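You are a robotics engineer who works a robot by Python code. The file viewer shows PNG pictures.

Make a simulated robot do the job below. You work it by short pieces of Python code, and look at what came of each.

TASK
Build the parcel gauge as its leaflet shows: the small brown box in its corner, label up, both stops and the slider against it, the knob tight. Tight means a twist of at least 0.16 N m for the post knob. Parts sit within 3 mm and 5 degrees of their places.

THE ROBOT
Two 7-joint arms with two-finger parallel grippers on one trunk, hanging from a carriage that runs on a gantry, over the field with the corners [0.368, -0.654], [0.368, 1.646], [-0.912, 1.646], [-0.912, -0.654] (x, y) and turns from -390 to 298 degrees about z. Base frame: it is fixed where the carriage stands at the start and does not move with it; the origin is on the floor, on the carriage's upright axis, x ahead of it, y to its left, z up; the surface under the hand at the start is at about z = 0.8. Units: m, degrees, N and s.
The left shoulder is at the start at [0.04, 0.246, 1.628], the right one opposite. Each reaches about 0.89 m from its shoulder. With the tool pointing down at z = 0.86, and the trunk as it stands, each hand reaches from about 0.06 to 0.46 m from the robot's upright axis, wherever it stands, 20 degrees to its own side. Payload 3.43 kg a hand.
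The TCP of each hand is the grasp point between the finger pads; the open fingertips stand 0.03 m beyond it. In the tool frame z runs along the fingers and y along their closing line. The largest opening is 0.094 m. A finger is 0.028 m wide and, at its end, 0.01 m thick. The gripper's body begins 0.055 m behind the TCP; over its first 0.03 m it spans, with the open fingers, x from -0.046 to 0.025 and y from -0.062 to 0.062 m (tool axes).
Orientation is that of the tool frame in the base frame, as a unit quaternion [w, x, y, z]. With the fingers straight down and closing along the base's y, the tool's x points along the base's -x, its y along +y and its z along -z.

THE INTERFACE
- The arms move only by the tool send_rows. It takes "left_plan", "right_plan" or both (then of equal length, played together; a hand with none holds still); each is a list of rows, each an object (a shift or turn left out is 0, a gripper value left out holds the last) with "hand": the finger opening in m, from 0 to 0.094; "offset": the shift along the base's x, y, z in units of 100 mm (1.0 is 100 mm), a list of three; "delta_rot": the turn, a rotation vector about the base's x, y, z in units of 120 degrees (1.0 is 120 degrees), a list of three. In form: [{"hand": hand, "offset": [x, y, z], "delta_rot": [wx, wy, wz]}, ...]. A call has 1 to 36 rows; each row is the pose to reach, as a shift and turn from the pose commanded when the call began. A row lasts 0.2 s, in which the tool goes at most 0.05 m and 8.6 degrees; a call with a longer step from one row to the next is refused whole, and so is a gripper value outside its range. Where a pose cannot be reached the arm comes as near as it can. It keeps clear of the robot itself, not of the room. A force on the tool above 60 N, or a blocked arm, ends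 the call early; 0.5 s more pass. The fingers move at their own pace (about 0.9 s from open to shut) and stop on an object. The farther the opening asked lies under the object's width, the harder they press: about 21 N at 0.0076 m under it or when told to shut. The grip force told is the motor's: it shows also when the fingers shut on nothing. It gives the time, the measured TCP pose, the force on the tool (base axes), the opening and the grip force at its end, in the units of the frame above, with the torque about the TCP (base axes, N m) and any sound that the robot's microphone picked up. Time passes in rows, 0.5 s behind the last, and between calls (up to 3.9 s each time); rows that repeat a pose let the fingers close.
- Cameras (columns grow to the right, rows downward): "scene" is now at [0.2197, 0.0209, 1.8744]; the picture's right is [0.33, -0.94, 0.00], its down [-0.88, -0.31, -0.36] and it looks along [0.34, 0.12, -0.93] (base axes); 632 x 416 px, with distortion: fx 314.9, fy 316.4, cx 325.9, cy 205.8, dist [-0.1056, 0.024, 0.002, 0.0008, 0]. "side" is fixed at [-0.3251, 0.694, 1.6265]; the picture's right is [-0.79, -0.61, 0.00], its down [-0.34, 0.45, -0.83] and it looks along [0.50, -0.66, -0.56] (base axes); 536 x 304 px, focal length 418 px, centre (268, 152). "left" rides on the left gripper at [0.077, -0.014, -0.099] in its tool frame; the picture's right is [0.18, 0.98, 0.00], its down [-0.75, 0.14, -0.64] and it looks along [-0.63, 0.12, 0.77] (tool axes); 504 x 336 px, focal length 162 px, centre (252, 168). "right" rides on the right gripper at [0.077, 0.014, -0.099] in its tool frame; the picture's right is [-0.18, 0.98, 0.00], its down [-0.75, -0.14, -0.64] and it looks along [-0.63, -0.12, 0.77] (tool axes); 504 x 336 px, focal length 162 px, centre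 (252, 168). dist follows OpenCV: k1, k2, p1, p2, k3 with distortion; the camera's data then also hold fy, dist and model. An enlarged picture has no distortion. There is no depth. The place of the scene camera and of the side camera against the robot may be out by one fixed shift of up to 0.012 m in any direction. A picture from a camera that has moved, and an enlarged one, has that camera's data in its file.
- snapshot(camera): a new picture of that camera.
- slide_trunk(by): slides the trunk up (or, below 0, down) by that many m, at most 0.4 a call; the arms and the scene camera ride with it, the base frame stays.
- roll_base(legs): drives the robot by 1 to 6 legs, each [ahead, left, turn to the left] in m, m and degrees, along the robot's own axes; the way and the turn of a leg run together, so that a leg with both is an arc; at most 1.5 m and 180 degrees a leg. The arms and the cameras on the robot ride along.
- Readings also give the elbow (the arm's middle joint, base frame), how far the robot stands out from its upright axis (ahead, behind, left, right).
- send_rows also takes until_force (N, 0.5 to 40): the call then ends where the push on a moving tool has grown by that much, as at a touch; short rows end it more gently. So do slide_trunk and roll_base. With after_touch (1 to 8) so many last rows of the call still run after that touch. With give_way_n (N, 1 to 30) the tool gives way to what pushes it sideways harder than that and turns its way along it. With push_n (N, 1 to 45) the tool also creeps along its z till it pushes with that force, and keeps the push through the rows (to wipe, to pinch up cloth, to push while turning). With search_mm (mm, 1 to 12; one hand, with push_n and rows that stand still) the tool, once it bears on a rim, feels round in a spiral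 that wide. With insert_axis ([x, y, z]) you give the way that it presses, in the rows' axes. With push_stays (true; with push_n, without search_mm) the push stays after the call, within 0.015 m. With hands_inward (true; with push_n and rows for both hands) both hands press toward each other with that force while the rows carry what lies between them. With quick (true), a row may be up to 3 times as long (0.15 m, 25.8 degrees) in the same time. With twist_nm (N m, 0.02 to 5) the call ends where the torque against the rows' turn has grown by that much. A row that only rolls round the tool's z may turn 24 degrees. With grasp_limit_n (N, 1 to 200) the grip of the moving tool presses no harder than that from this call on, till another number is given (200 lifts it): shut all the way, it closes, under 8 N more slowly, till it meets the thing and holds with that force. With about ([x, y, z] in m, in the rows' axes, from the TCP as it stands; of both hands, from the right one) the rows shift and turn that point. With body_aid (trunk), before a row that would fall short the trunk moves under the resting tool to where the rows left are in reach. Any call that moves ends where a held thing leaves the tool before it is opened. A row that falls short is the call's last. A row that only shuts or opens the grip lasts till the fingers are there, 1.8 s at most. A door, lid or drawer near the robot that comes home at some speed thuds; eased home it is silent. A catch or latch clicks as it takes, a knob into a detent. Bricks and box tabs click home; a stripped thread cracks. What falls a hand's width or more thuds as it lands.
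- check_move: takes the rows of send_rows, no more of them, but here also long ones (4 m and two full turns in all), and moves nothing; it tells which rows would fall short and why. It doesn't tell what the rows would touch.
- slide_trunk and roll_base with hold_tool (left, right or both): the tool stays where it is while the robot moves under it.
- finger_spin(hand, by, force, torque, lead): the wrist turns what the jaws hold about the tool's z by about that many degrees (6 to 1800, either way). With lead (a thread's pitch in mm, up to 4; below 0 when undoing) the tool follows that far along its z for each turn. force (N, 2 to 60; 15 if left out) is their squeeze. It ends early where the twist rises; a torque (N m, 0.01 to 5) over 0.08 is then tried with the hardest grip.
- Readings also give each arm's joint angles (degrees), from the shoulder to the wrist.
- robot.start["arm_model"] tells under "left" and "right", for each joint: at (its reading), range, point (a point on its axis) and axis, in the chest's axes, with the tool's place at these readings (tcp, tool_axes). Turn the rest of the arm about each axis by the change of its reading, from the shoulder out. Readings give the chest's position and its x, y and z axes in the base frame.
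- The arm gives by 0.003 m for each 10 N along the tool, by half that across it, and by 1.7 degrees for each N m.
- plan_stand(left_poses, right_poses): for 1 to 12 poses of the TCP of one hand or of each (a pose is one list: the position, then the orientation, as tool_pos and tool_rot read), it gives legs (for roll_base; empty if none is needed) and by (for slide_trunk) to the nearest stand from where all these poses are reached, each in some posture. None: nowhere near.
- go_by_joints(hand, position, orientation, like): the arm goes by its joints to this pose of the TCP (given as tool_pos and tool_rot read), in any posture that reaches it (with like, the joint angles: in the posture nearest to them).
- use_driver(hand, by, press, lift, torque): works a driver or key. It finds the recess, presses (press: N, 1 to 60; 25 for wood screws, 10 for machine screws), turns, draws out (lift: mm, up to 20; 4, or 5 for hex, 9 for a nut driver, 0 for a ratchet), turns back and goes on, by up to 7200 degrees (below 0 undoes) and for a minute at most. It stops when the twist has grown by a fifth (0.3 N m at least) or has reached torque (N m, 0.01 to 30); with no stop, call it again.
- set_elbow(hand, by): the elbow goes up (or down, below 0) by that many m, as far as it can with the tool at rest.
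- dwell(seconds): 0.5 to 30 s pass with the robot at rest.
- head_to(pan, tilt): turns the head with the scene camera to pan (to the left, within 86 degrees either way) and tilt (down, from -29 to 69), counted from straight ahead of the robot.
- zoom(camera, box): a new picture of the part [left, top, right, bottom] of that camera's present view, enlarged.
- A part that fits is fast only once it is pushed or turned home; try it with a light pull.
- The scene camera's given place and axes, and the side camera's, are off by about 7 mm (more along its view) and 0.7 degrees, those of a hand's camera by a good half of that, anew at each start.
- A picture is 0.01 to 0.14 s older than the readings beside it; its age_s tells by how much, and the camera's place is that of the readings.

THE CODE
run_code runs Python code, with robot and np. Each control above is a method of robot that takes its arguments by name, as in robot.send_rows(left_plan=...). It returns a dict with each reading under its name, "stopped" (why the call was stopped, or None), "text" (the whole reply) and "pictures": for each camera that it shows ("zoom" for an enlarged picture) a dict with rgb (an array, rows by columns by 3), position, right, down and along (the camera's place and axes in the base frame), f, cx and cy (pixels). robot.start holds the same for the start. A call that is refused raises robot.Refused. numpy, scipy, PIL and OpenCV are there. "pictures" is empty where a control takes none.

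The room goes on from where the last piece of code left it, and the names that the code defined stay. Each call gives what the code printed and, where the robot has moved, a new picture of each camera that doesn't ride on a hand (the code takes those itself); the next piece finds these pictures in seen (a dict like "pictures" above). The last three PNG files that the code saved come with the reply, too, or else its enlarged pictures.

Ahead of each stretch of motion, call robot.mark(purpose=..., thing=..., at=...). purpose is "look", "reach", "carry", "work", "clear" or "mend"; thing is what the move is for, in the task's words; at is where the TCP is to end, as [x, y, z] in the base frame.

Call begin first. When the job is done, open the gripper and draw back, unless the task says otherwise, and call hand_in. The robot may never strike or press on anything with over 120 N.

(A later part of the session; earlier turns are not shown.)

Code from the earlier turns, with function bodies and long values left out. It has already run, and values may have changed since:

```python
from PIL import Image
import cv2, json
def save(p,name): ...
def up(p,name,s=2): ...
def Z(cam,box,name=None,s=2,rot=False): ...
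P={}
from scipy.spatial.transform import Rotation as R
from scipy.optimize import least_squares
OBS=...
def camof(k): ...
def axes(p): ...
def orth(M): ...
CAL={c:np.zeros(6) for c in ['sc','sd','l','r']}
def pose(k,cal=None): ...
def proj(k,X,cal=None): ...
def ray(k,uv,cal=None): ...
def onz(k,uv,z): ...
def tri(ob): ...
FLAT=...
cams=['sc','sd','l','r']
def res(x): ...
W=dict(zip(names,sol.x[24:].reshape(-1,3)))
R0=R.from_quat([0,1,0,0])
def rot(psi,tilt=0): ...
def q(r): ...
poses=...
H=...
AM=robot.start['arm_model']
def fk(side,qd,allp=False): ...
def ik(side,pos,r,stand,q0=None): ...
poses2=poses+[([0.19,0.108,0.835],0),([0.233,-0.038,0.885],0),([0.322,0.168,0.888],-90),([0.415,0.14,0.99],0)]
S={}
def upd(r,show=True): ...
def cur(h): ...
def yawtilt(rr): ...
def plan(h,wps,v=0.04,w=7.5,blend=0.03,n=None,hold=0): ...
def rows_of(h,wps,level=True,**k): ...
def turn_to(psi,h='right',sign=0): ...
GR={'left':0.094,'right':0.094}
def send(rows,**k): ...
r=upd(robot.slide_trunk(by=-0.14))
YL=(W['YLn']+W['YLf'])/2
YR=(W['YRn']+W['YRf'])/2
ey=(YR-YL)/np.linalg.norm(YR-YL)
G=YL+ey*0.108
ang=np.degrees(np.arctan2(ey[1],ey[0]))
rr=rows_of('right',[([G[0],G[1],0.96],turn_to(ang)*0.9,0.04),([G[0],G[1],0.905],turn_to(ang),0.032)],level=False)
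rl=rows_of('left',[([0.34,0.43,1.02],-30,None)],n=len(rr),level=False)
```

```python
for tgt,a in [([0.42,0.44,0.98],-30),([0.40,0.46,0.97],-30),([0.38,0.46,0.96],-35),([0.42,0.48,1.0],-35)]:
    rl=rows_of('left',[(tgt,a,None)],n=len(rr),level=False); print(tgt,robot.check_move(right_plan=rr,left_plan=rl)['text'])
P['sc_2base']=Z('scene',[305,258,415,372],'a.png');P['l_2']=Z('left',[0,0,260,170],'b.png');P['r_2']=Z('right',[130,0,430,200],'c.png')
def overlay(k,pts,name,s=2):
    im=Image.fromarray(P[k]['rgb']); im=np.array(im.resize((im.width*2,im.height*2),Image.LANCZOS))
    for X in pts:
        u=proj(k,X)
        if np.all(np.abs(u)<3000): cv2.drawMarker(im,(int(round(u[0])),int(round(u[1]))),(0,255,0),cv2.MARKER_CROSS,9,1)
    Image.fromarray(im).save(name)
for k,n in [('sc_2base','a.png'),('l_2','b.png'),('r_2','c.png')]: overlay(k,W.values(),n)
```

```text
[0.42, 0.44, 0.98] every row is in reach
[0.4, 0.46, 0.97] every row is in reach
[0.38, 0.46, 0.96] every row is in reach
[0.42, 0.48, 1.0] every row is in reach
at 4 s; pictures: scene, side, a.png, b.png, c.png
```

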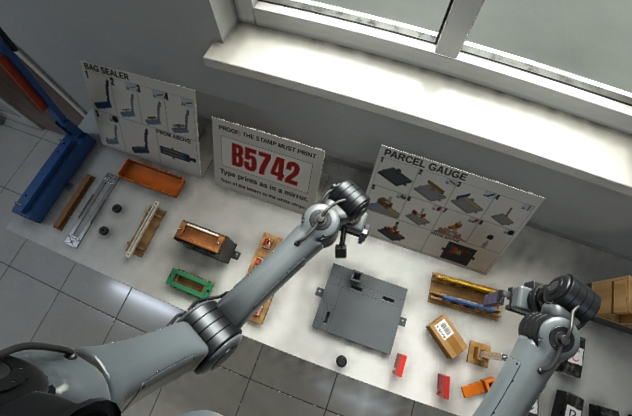

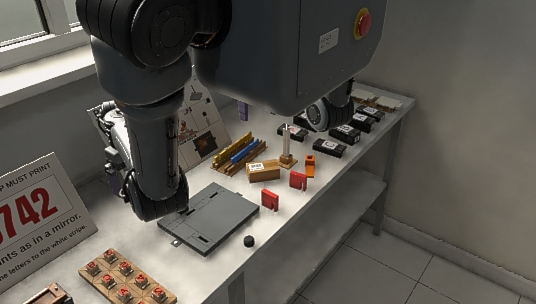

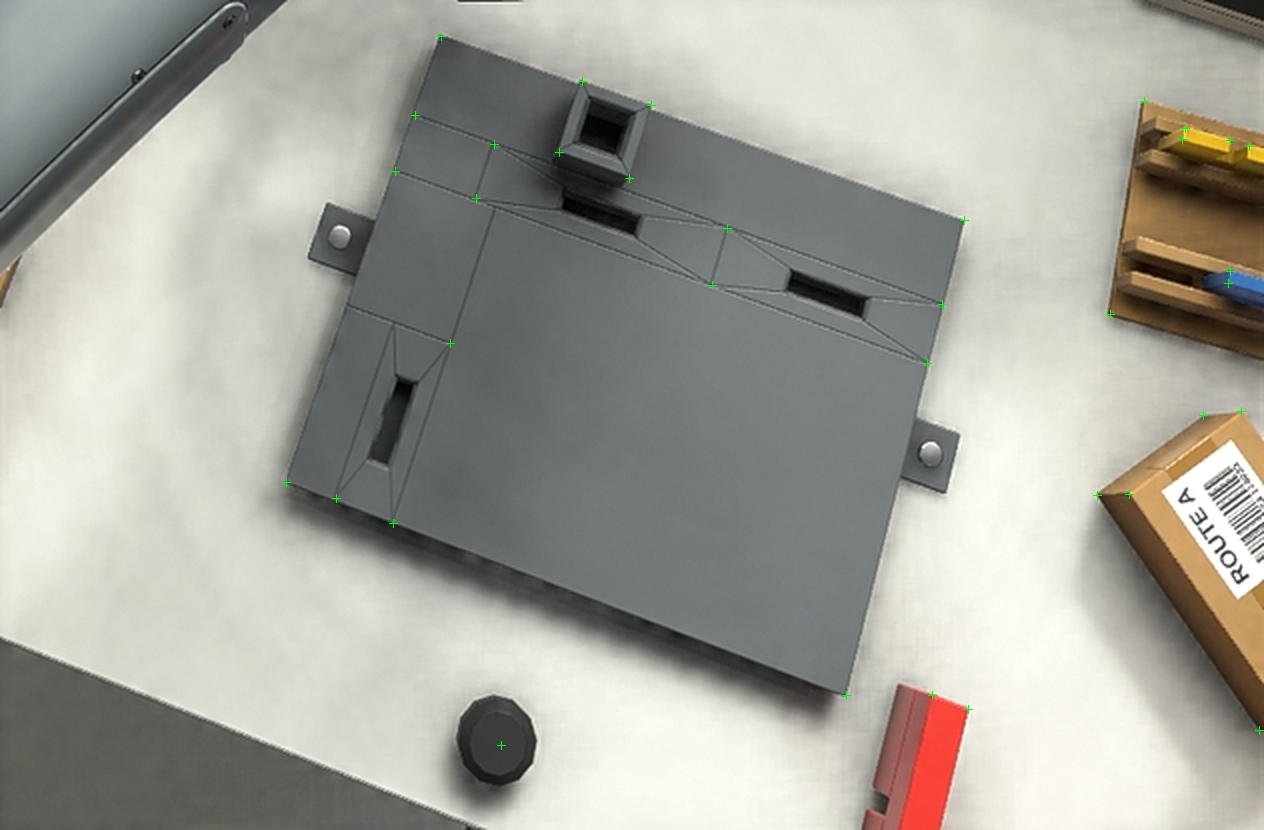

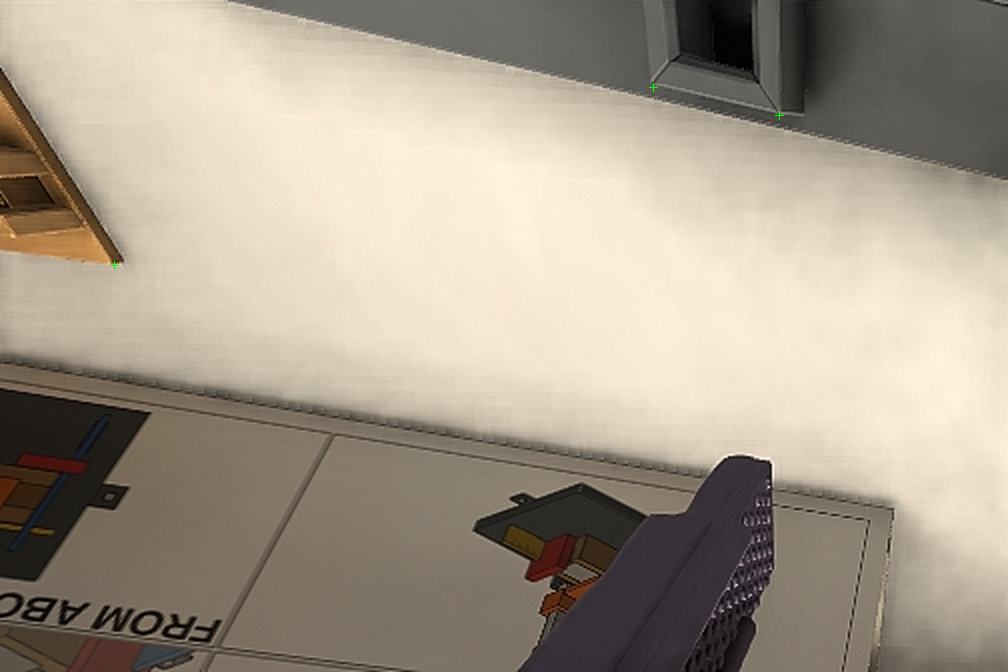

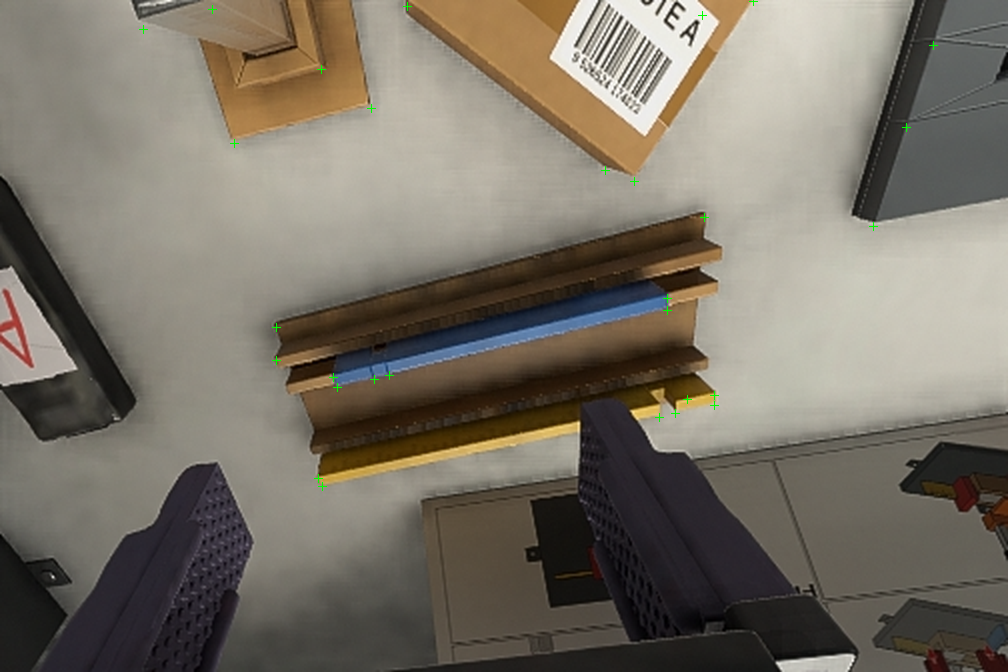

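```python
rl=rows_of('left',[([0.39,0.45,0.97],-35,None)],n=len(rr),level=False)
r=upd(robot.send_rows(right_plan=rr,left_plan=rl)); GR['right']=0.032
print(r['left_tool_pos'],r['chest position'])
P['r_3']=Z('right',[100,0,400,200],'a.png')
overlay('r_3',W.values(),'a.png')
r=robot.snapshot(camera='left'); up(r['pictures']['left'],'b.png')
```

```text
stopped: None | t 8.2
  > left joints allow a turn about the tool's z of: [70.0, -260.0]
  > right joints allow a turn about the tool's z of: [130.0, -360.0]
  R pos [ 0.4964 -0.1881  0.9033] psi/tilt [-87.08  -0.15  -0.33] F [-0.2, -0.9, -0.9] T [0.01, 0.0, 0.02] w 0.0324 g 0.1 q [10.1, -1.7, 11.4, 75.1, 35.6, -83.7, 40.7]
[0.3888, 0.4484, 0.9703] [0.0383, 0.1592, 1.4886]
at 8 s; pictures: scene, side, a.png, b.png
```

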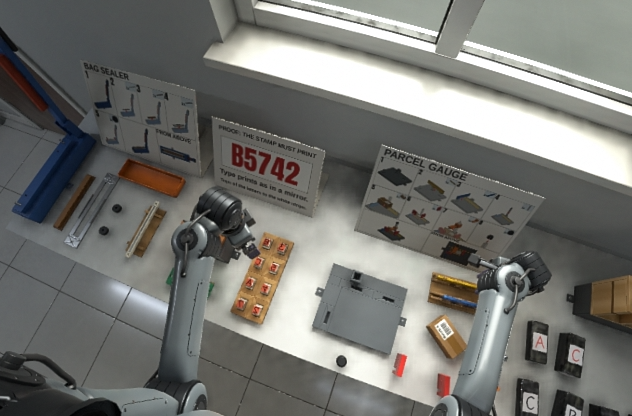

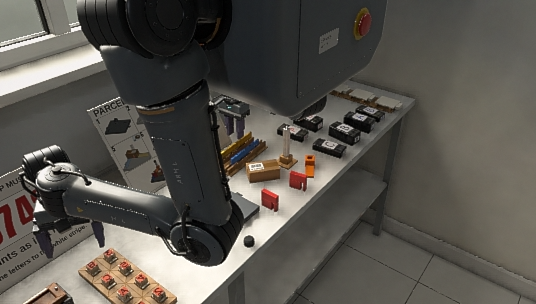

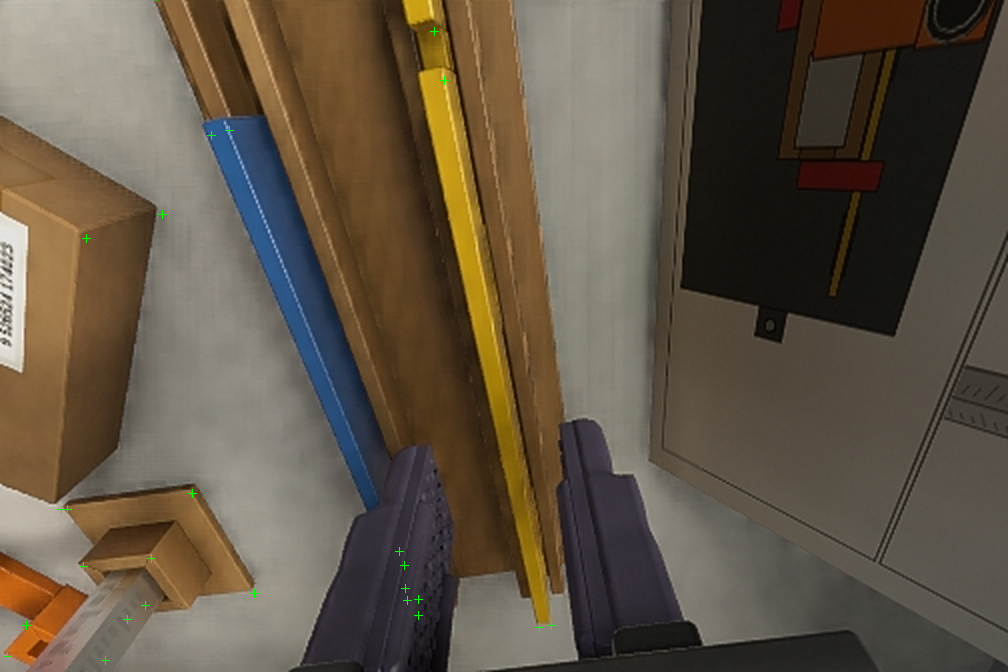

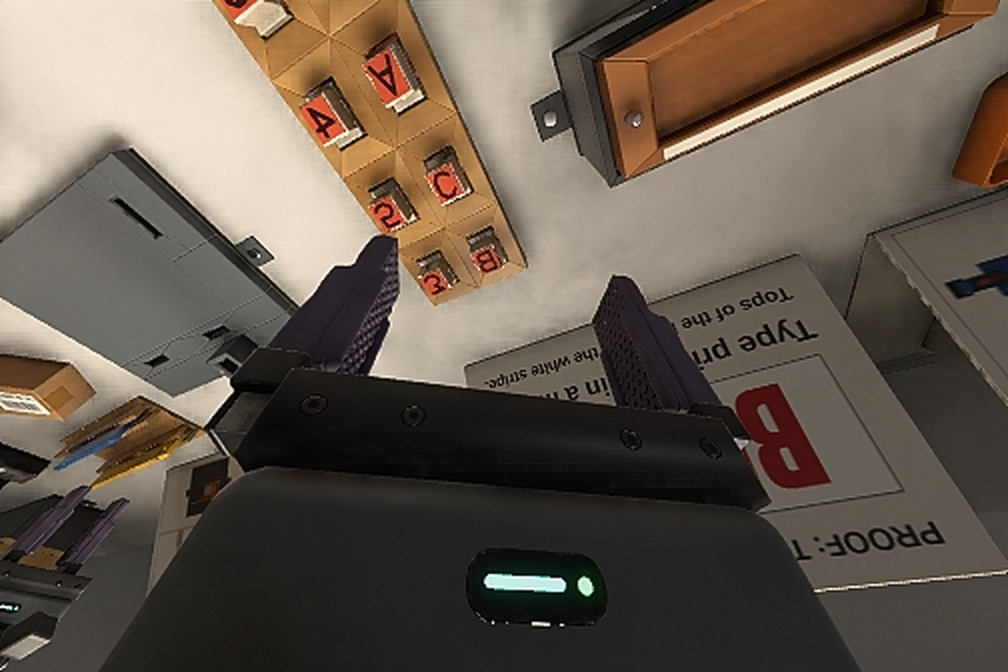

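```python
P['r_3a']=Z('right',[135,0,261,84],'a.png');P['r_3b']=Z('right',[190,115,310,195],'b.png');P['r_3c']=Z('right',[60,110,195,200],'c.png')
```

```text
at 8 s; pictures: a.png, b.png, c.png
```

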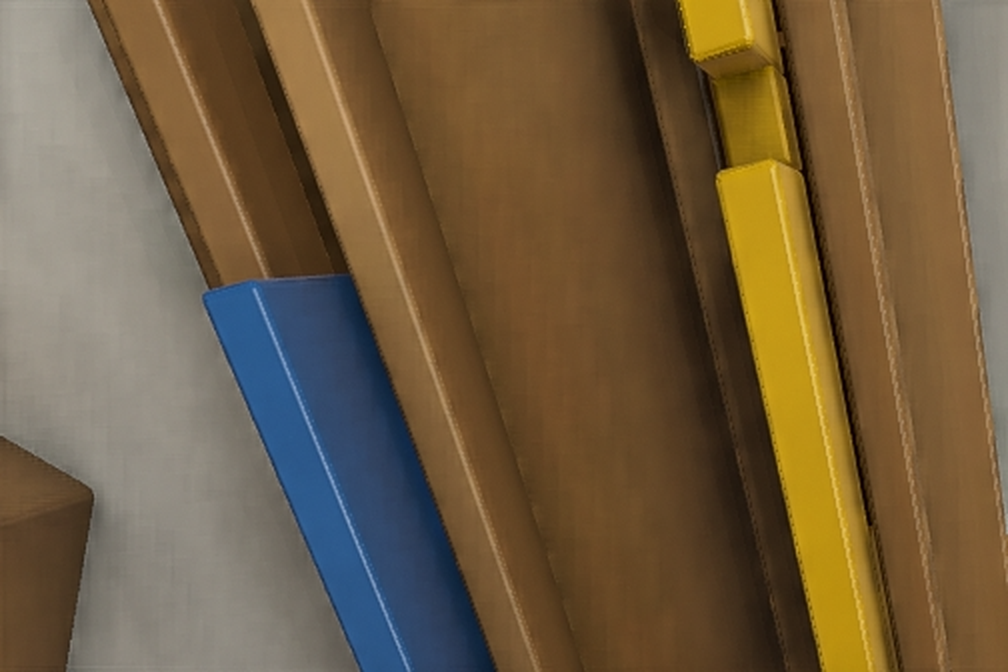

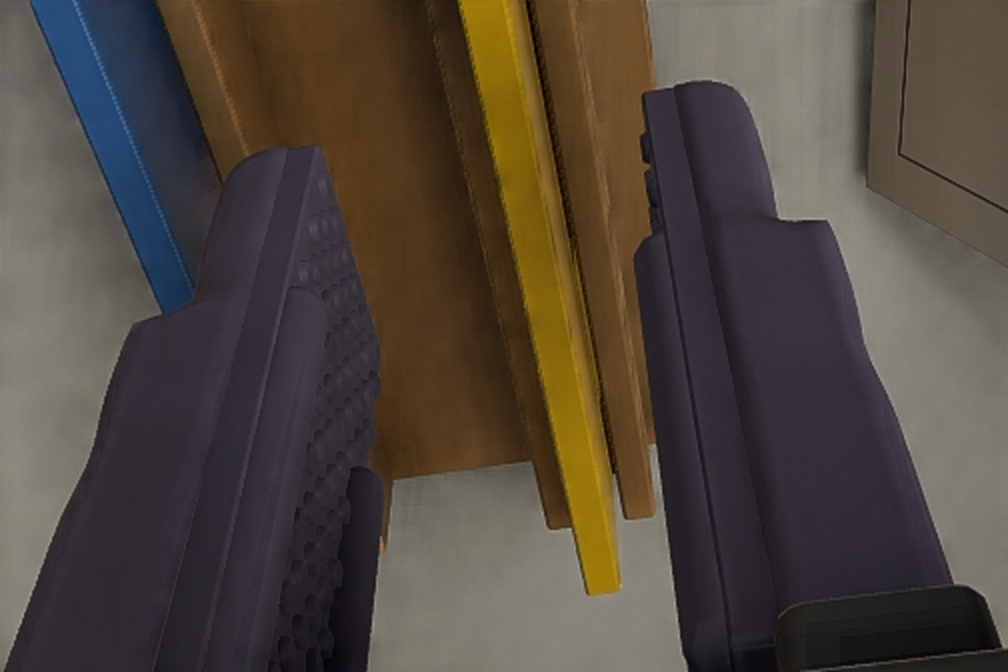

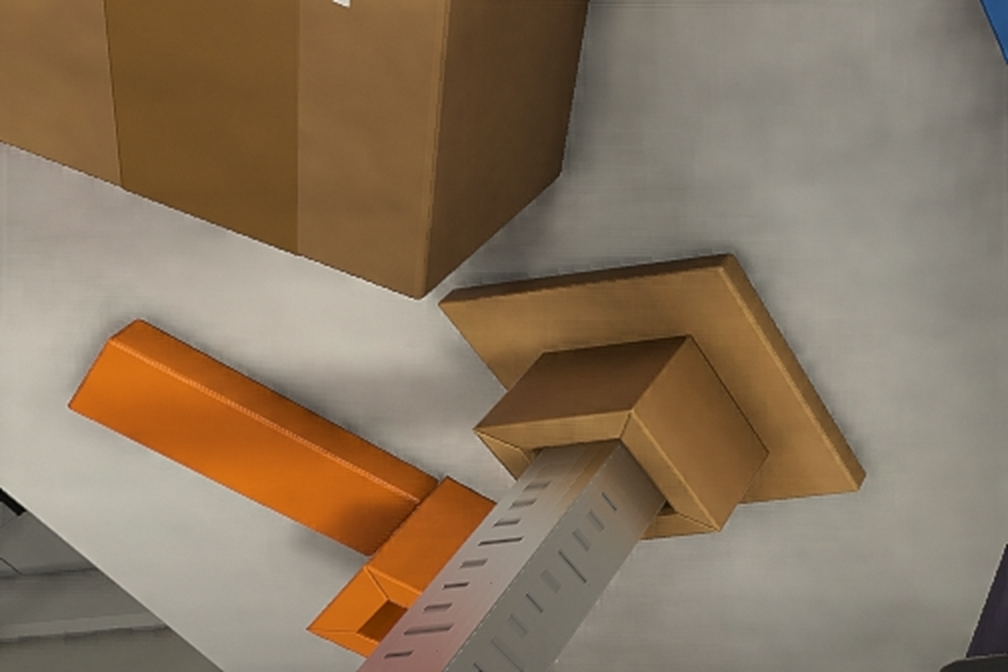

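```python
def crop(k,box,name,s=3):
    im=Image.fromarray(P[k]['rgb']); im=im.resize((im.width*2,im.height*2),Image.LANCZOS).crop(box); im.resize((im.width*s,im.height*s),Image.LANCZOS).save(name)
crop('r_2',(580,0,1008,430),'a.png',2);crop('r_2',(130,0,500,500),'b.png',2)
P['sd_3']=Z('side',[200,95,290,175],'c.png')
```

```text
at 8 s; pictures: a.png, b.png, c.png
```

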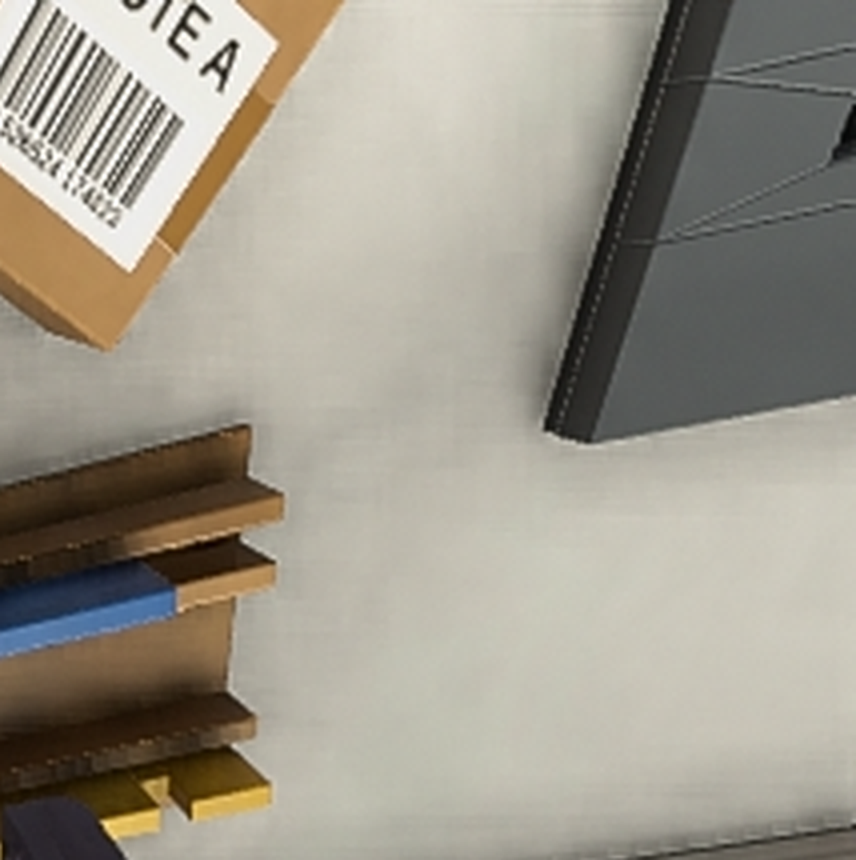

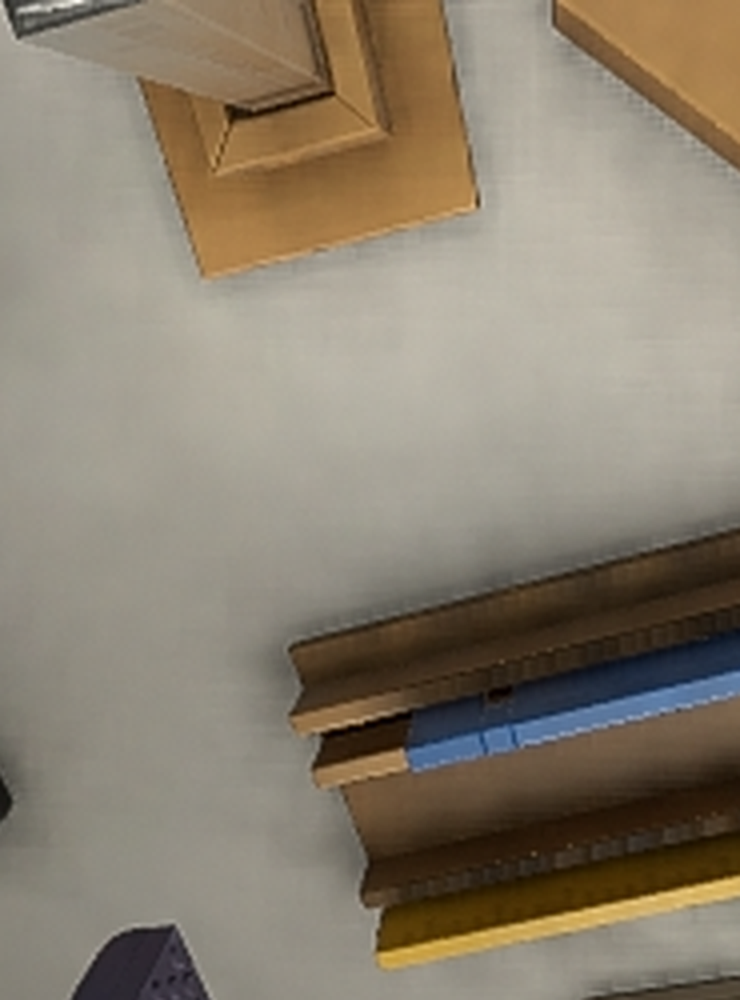

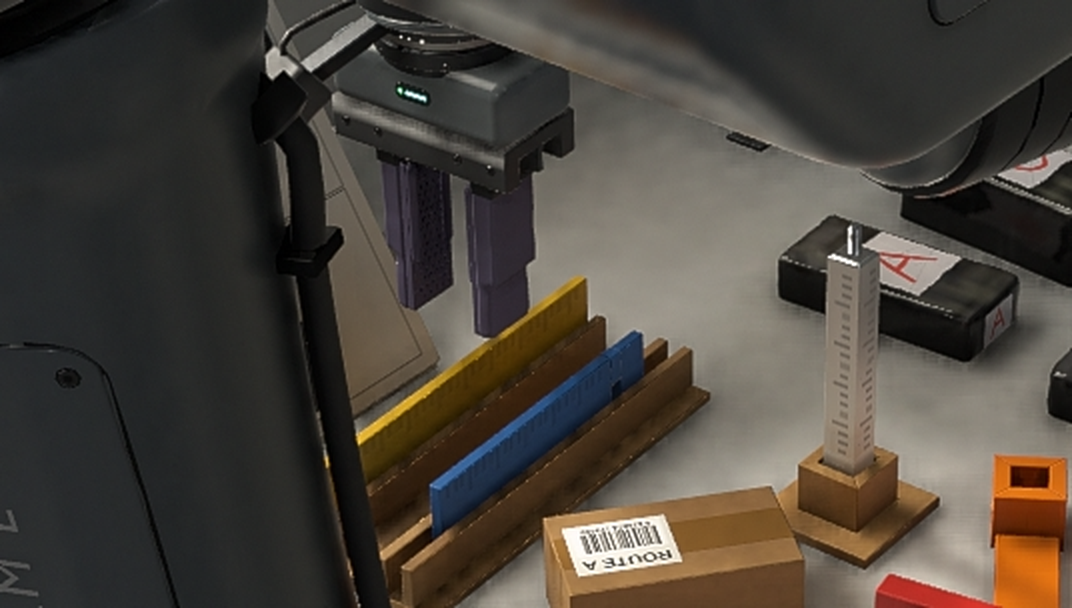

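```python
def add(k,d,f=lambda u:u):
    for n,u in d.items(): OBS.setdefault(n,{})[k]=f(u)
add('r_2',{'Bx2':(108,351),'RkNL':(249,425),'ULn':(174,589),'ULf':(175,612),'YLn':(271,783),'YLf':(271,803),'YN1':(192,820),'YN2':(160,830),'B_FR':(591,442),'S1':(655,243),'S2':(710,78)},lambda u:(580+u[0]/2,u[1]/2))
add('r_2',{'H1':(476,205),'H2':(204,277),'HC1':(385,133),'RkNR':(289,649),'RkW':(289,714),'URn':(407,750),'URf':(412,773),'YRn':(375,950),'YRf':(381,969),'UN2':(486,756),'UN1':(518,748)},lambda u:(130+u[0]/2,u[1]/2))
add('r_3a',{'ULn':(203,293),'ULf':(253,280),'YN1':(755,42),'YN2':(776,158)})
add('r_3b',{'YRn':(585,596),'YRf':(621,592)})
add('r_3c',{'Bx3':(424,299),'H1':(722,267),'H2':(858,489),'H4':(440,305),'HC1':(629,411),'HC4':(473,430),'OT':(68,406),'O4':(306,629),'O1':(366,567)})
add('r_3',{'Bx2':(81,231),'Bx2b':(157,208)})
add('sc_2base',{'B_FL':(441,37),'B_FR':(964,221),'B_NR':(846,694),'B_NL':(287,482),'S1':(943,304),'S2':(927,362),'S3':(727,228),'S4':(712,285),'S9':(450,343),'S10':(393,522),'S11':(336,498),'K1':(651,106),'K2':(582,82),'K3':(559,152),'K4':(629,179),'RkNL':(1110,314),'RkFL':(1144,101),'Bx1':(1129,494),'A1':(932,695),'A2':(968,709)})
add('l_2',{'K1':(651,82),'K2':(780,112),'RkFL':(118,262)})
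GRP={k:'0' for k in ['sd_rules','sd_post','sd_stops','sc_rules','sc_post','sc_stops','sd_base','sc_base','l_base','l_rules','r_rules','r_box','r_base']}
GRP.update({'r_2':'2','sc_2base':'2','l_2':'2','r_3':'3','r_3a':'3','r_3b':'3','r_3c':'3','sd_3':'3'})
TOOL={'3':cur('right')}
FING=[('r_3b',(319,146),(1,-1),0.0324),('r_3b',(642,93),(1,1),0.0324),('r_3b',(382,360),(-1,-1),0.0324),('sd_3',(417,311),(1,1),0.0324),('sd_3',(453,286),(-1,1),0.0324)]
DP={}
def pose(k,cal=None,dp=None):
    p=P[k]; c=(cal or CAL)[camof(k)]; A=orth(axes(p)); o=np.array(p['position'])+A@c[:3]; A=A@R.from_rotvec(c[3:]).as_matrix()
    d=(dp or DP).get((camof(k),GRP.get(k)))
    if d is not None: o=o+d[:3]; A=R.from_rotvec(d[3:]).as_matrix()@A
    return o,A
def bundle(show=True):
    global W,FG
    names=[n for n in OBS if len(OBS[n])>1]; X0=np.array([W[n] if n in W else tri(OBS[n]) for n in names])
    ks=sorted({k for n in names for k in OBS[n]}|{f[0] for f in FING}); gs=sorted({(camof(k),GRP[k]) for k in ks if camof(k)!='sd'}); ng=6*len(gs)
    per={k:([i for i,n in enumerate(names) if k in OBS[n]],np.array([OBS[n][k] for n in names if k in OBS[n]]).reshape(-1,2)) for k in ks}
    def pj(k,X,pz):
        o,A=pz[k];p=P[k];v=(X-o)@A; return 2*np.c_[p['f']*v[:,0]/v[:,2]+p['cx'],p['f']*v[:,1]/v[:,2]+p['cy']]
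    def res(x):
        cal={c:x[6*i:6*i+6] for i,c in enumerate(cams)}; dp={g:x[24+6*i:30+6*i] for i,g in enumerate(gs)}; fg=x[24+ng:27+ng]; X=x[27+ng:].reshape(-1,3); out=[]
        pz={k:pose(k,cal,dp) for k in ks}
        for k in ks:
            I,U=per[k]
            if len(I): out.append(((pj(k,X[I],pz)-U)/1.7).ravel())
        for k,u,s,w in FING:
            tp,tr=TOOL[GRP[k]]; Y=tp+tr.apply([s[0]*fg[0],s[1]*(w/2+fg[1]),fg[2]])
            pzz={k:pose(k,cal,{0:0})} if camof(k)=='r' else pz
            out.append(((pj(k,Y[None],pzz)-u)/(4 if camof(k)=='r' else 2.5)).ravel())
        out.append((fg-[0.013,0.0005,0.03])/[0.002,0.001,0.001])
        for c in cams:
            s=(0.007,np.radians(.5)) if c in('sc','sd') else (0.003,np.radians(.3)); out+=[cal[c][:3]/s[0],cal[c][3:]/s[1]]
        for g in gs: out+=[dp[g][:3]/0.0005,dp[g][3:]/np.radians(.1)]
        for g in FLAT:
            z=np.array([X[names.index(n),2] for n in g]); out.append((z-z.mean())/0.0003)
        return np.concatenate(out)
    x0=np.r_[np.concatenate([CAL[c] for c in cams]),np.zeros(ng),0.013,0.0005,0.03,X0.ravel()]
    sol=least_squares(res,x0,loss='soft_l1',x_scale=0.001,max_nfev=40)
    for i,c in enumerate(cams): CAL[c]=sol.x[6*i:6*i+6]; print(c,CAL[c][:3]*1000,np.degrees(CAL[c][3:]))
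    for i,g in enumerate(gs): DP[g]=sol.x[24+6*i:30+6*i]; print(g,(DP[g][:3]*1000).round(1),np.degrees(DP[g][3:]).round(2))
    FG=sol.x[24+ng:27+ng]; print('finger',FG)
    Wn=dict(zip(names,sol.x[27+ng:].reshape(-1,3)))
    for n in names:
        e=np.round([np.linalg.norm(proj(k,Wn[n])-uv) for k,uv in OBS[n].items()],1)
        if show and (n in SHOW or e.max()>4): print(n,Wn[n],e)
    W=Wn
SHOW=['B_FL','B_FR','B_NR','B_NL','K1','K2','K3','K4','YLn','YLf','YRn','YRf','YN1','YN2','ULn','ULf','URn','URf','UN1','UN2','stud','Bx2b','Bx2','knob']
bundle()
```

```text
sc [-5.5525  3.2355  1.948 ] [ 0.0757  0.4126 -0.2839]
sd [ 0.4052  2.8638 -2.6565] [-0.0548 -0.1124 -0.0119]
l [-0.4213  0.9647  0.1151] [ 0.0014 -0.1076  0.1139]
r [-0.1587 -0.6306  0.4386] [-0.2178  0.6337 -0.4607]
('l', '0') [-0.1 -0.1 -0.1] [ 0.04  0.03 -0.01]
('l', '2') [0.1 0.1 0.1] [-0.04 -0.03 -0.01]
('r', '0') [-0.1  0.1  0.1] [0.01 0.03 0.04]
('r', '2') [0.4 0.2 0.1] [ 0.06 -0.09 -0.05]
('r', '3') [ 0.1 -0.3  0.1] [-0.05  0.03  0.09]
('sc', '0') [-0.   0.  -0.1] [-0.02 -0.01  0.  ]
('sc', '2') [-0.   0.   0.1] [0.01 0.   0.  ]
finger [0.0138 0.0005 0.0299]
B_FL [0.4332 0.2154 0.8157] [0.7 0.2 0.6]
B_FR [ 0.4332 -0.0092  0.8157] [0.7 0.4 0.7 0.4 0.6 0.4]
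B_NR [ 0.2488 -0.0094  0.8156] [0.9 0.5 0.5]
B_NL [0.2486 0.2157 0.8156] [1.4 0.9 0.6]
K1 [0.4295 0.1258 0.8439] [1.4 0.6 0.8 1.1]
K2 [0.4296 0.1552 0.8432] [0.6 0.6 0.6 0.2]
K3 [0.3999 0.1552 0.8434] [1.2 0.6 0.2]
K4 [0.3995 0.1259 0.8432] [0.3 0.6 0.8]
YLn [ 0.4881 -0.0782  0.843 ] [0.2 2.4 2.5 0.  0.7]
YLf [ 0.4926 -0.0779  0.844 ] [1.2 1.7 1.2 0.5 0.7]
YRn [ 0.4991 -0.2781  0.8436] [1.2 1.5 0.8 2.  0.8 3.5]
YRf [ 0.5045 -0.2777  0.8438] [1.7 0.5 1.3 0.6 0.9 0.3]
YN1 [ 0.4939 -0.0961  0.8442] [1.3 2.2 2.3 0.7 0.8]
YN2 [ 0.4943 -0.1036  0.8442] [0.5 1.5 0.7 1.2 0.4]
ULn [ 0.439  -0.1063  0.8441] [1.4 0.5 0.9 2.7 1.4 1.3]
ULf [ 0.444  -0.106   0.8441] [0.3 0.8 1.5 2.5 0.6 0.5]
URn [ 0.4478 -0.2561  0.8437] [0.4 1.  1.1 1.2 1. ]
URf [ 0.4528 -0.2555  0.8443] [1.3 1.7 0.7 0.4 1.3]
UN1 [ 0.4513 -0.2302  0.8445] [0.8 0.8 0.7 0.9]
UN2 [ 0.4518 -0.2373  0.8446] [1.1 0.  0.5 1.4]
Bx2 [ 0.3948 -0.1227  0.8387] [0.4 2.1 0.2 2.  0.8 1.4]
Bx2b [ 0.3946 -0.1227  0.7982] [0.7 2.1 1.1]
stud [ 0.3278 -0.2503  0.9471] [1.1 0.9 0.5]
O1 [ 0.2635 -0.2681  0.8256] [9.4 1.1 2.5]
knob [0.1895 0.1082 0.817 ] [0.3 0.4]
at 8 s; pictures: none, as the robot has not moved
```

```python
YL=(W['YLn']+W['YLf'])/2; YR=(W['YRn']+W['YRf'])/2; ey=(YR-YL)/np.linalg.norm(YR-YL); G=YL+ey*0.110; ang=np.degrees(np.arctan2(ey[1],ey[0])); print(G,ang)
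rows=rows_of('right',[([G[0],G[1],0.856],turn_to(ang),0.02)],v=0.02)
send(rows)
def grip(w,n=1,**k): return send([{'hand':w}]*n,**k)
grip(0.0)
def intool(X,h='right'):
    p,r=cur(h); return r.inv().apply(np.array(X)-p)
print(intool(YL),intool(YR))
P['r_4']=Z('right',[130,0,370,200],'a.png'); P['sd_4']=Z('side',[200,105,290,175],'b.png')
```

```text
[ 0.4966 -0.1879  0.8436] -86.71318483800208
stopped: None | t 10.0
  > right joints allow a turn about the tool's z of: [240.0, -360.0]
  R pos [ 0.4962 -0.1869  0.8573] psi/tilt [-86.67   0.23   0.57] F [0.4, -0.3, -0.4] T [0.01, 0.0, 0.0] w 0.0242 g 0.1 q [12.8, -4.8, 18.6, 65.7, 30.1, -73.9, 40.2]
stopped: None | t 10.6
  > right joints allow a turn about the tool's z of: [240.0, -360.0]
  R pos [ 0.4961 -0.1869  0.8573] psi/tilt [-86.67   0.23   0.57] F [-0.3, 0.5, 0.3] T [-0.01, 0.02, 0.01] w 0.0052 g 21.0 q [12.8, -4.8, 18.6, 65.7, 30.1, -73.9, 40.2]
[0.1089 0.0004 0.0142] [-0.0912  0.0003  0.0132]
at 11 s; pictures: scene, side, a.png, b.png
```

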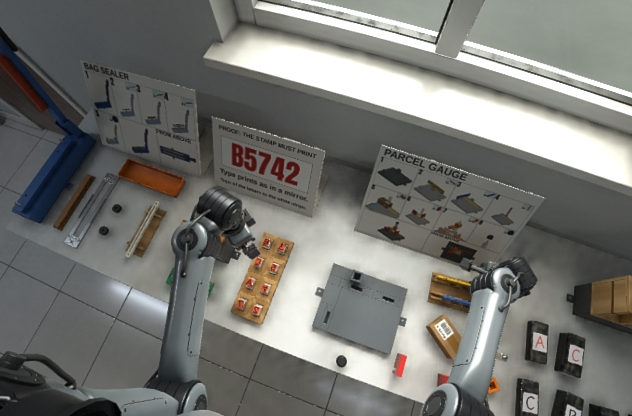

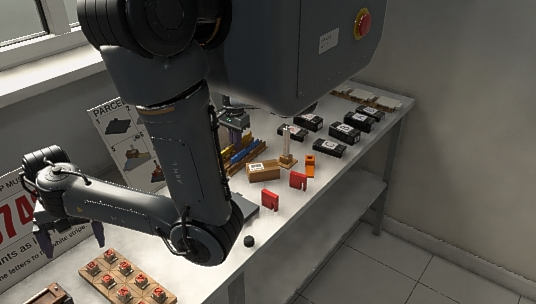

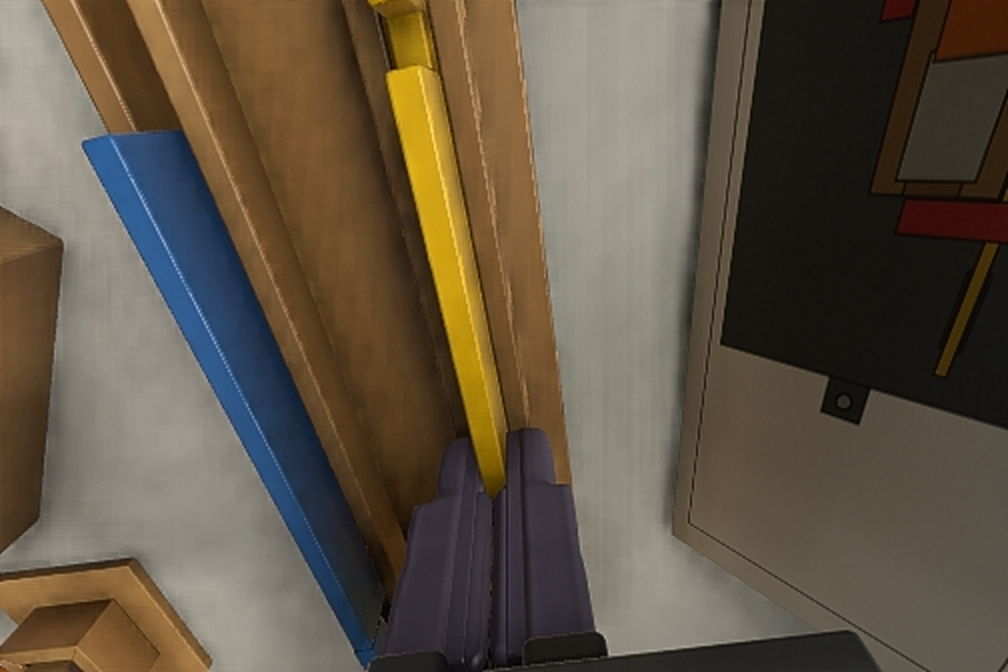

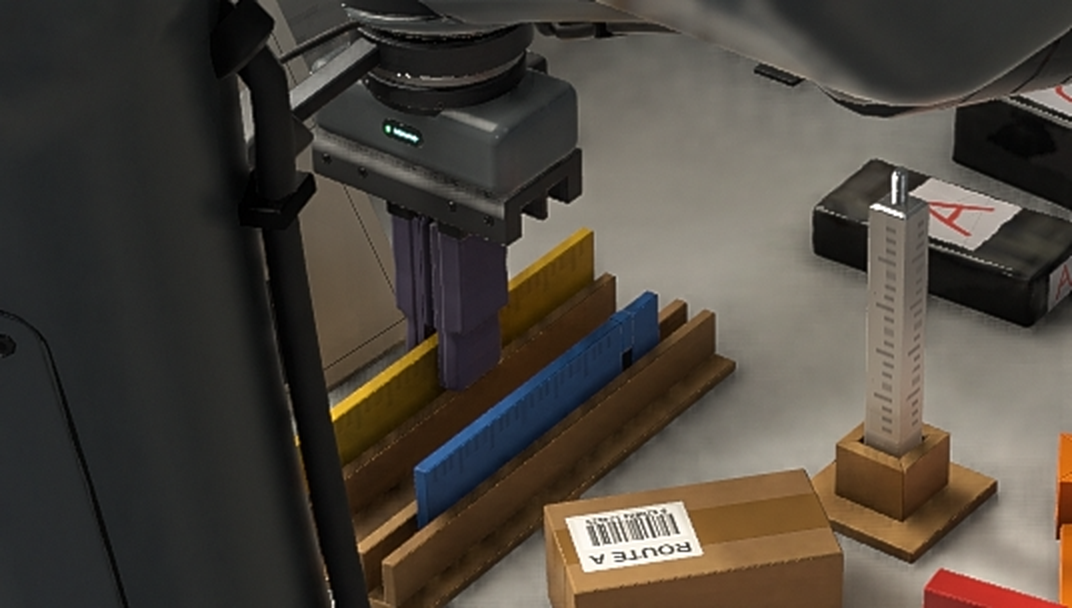

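```python
CMD=[cur('right')[0],cur('right')[1]]
def sync(): CMD[0],CMD[1]=cur('right')
def mk(wps,pitch=0.0,roll=0.0,v=0.04,w=7.5,blend=0.03,n=None,hold=0,sign=0):
    """wps: (pos, absolute yaw (unwrapped from now), grip), from the commanded pose"""
    p0,r0=CMD; y0,pi0,ro0=(r0*R0.inv()).as_euler('ZYX',degrees=True)
    a0=wps[0][1]
    if a0 is not None: y0+=360*np.round((a0-y0)/360) if abs(a0-y0)>270 else 0
    K=[np.r_[p0,y0,GR['right']]]
    for p,a,g in wps: K.append(np.r_[p,K[-1][3] if a is None else a,K[-1][4] if g is None else g])
    K=np.array(K); d=np.diff(K,axis=0)
    L=np.maximum(np.maximum(np.linalg.norm(d[:,:3],axis=1)/v,np.abs(d[:,3])/w),1e-3); s=np.r_[0,np.cumsum(L)]
    u=np.linspace(0,s[-1],1001); D=np.array([np.interp(u,s,K[:,j]) for j in range(5)]).T
    m=int(min(300,blend/v/s[-1]*1000))
    if m>0 and len(K)>2:
        E=np.r_[2*D[0]-D[m:0:-1],D,2*D[-1]-D[-2:-m-2:-1]]; ker=np.ones(2*m+1)/(2*m+1)
        D=np.array([np.convolve(E[:,j],ker,'valid') for j in range(5)]).T
    N=n or int(np.ceil(s[-1]))+2
    sp=np.ones(N)
    if N>=5: sp[0]=sp[-1]=0.35; sp[1]=sp[-2]=0.75
    elif N>=3: sp[0]=sp[-1]=0.6
    f=np.cumsum(sp)/sp.sum(); f=np.r_[f,np.ones(hold)]
    O=np.array([np.interp(f*s[-1],u,D[:,j]) for j in range(5)]).T
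    rows=[]
    for o,fi in zip(O,f):
        rr=R.from_euler('ZYX',[o[3],pi0+(pitch-pi0)*fi,ro0+(roll-ro0)*fi],degrees=True)*R0
        rows.append({'hand':float(np.clip(o[4],0,0.094)),'offset':[float(x) for x in (o[:3]-p0)*10],'delta_rot':[float(x) for x in np.degrees((rr*r0.inv()).as_rotvec())/120]})
    return rows
def send(rows,**k):
    r=upd(robot.send_rows(right_plan=rows,**k)); GR['right']=rows[-1].get('hand',GR['right'])
    if r.get('stopped') or 'push_n' in k or 'give_way_n' in k: sync()
    else:
        CMD[0]=CMD[0]+np.array(rows[-1].get('offset',[0,0,0]))/10; CMD[1]=R.from_rotvec(np.radians(np.array(rows[-1].get('delta_rot',[0,0,0]))*120))*CMD[1]
    print('  cmd',CMD[0],yawtilt(CMD[1]),'err mm',((cur('right')[0]-CMD[0])*1000).round(1))
    return r
def go(wps,kw={},**k):
    rows=mk(wps,**k); c=robot.check_move(right_plan=rows)['text']
    if 'every row is in reach' not in c: print('NOT SENT',len(rows),c); return None
    return send(rows,**kw)
SX=(W['S1'][0]+W['S2'][0]+W['S3'][0]+W['S4'][0]+W['S5'][0]+W['S6'][0])/6; BY=(W['S10'][1]+W['S11'][1])/2; print(SX,BY)
T=np.array([SX,0.0965,0.880])
robot.mark(purpose='carry',thing='yellow rule',at=[SX,0.0965,0.860])
p=CMD[0].copy()
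go([(p+[0,0,0.045],-86.7,0),(p+[-0.015,0.04,0.068],-87,0),([SX,0.07,0.925],-90,0),(T+[0,0,0.025],-90,0),(T,-90,0)],pitch=0.23,blend=0.015,hold=1)
P['r_5']=Z('right',[130,0,370,200],'a.png');P['l_5']=Z('left',[20,120,150,215],'b.png',2,True);P['sc_5']=Z('scene',[315,255,415,325],'c.png')
```

```text
0.38670622991756143 0.1836790037031339
stopped: None | t 13.4
  > right joints allow a turn about the tool's z of: [0.0, -360.0]
  R pos [0.3857 0.0964 0.8786] psi/tilt [-89.92   0.32  -0.16] F [0.0, 0.0, -0.8] T [0.0, 0.01, 0.0] w 0.0051 g 20.6 q [-4.6, -9.8, -28.4, 81.4, 53.2, -76.9, 65.4]
  cmd [0.3867 0.0965 0.88  ] [-90.     0.23   0.  ] err mm [-1.  -0.1 -1.4]
at 13 s; pictures: scene, side, a.png, b.png, c.png
```

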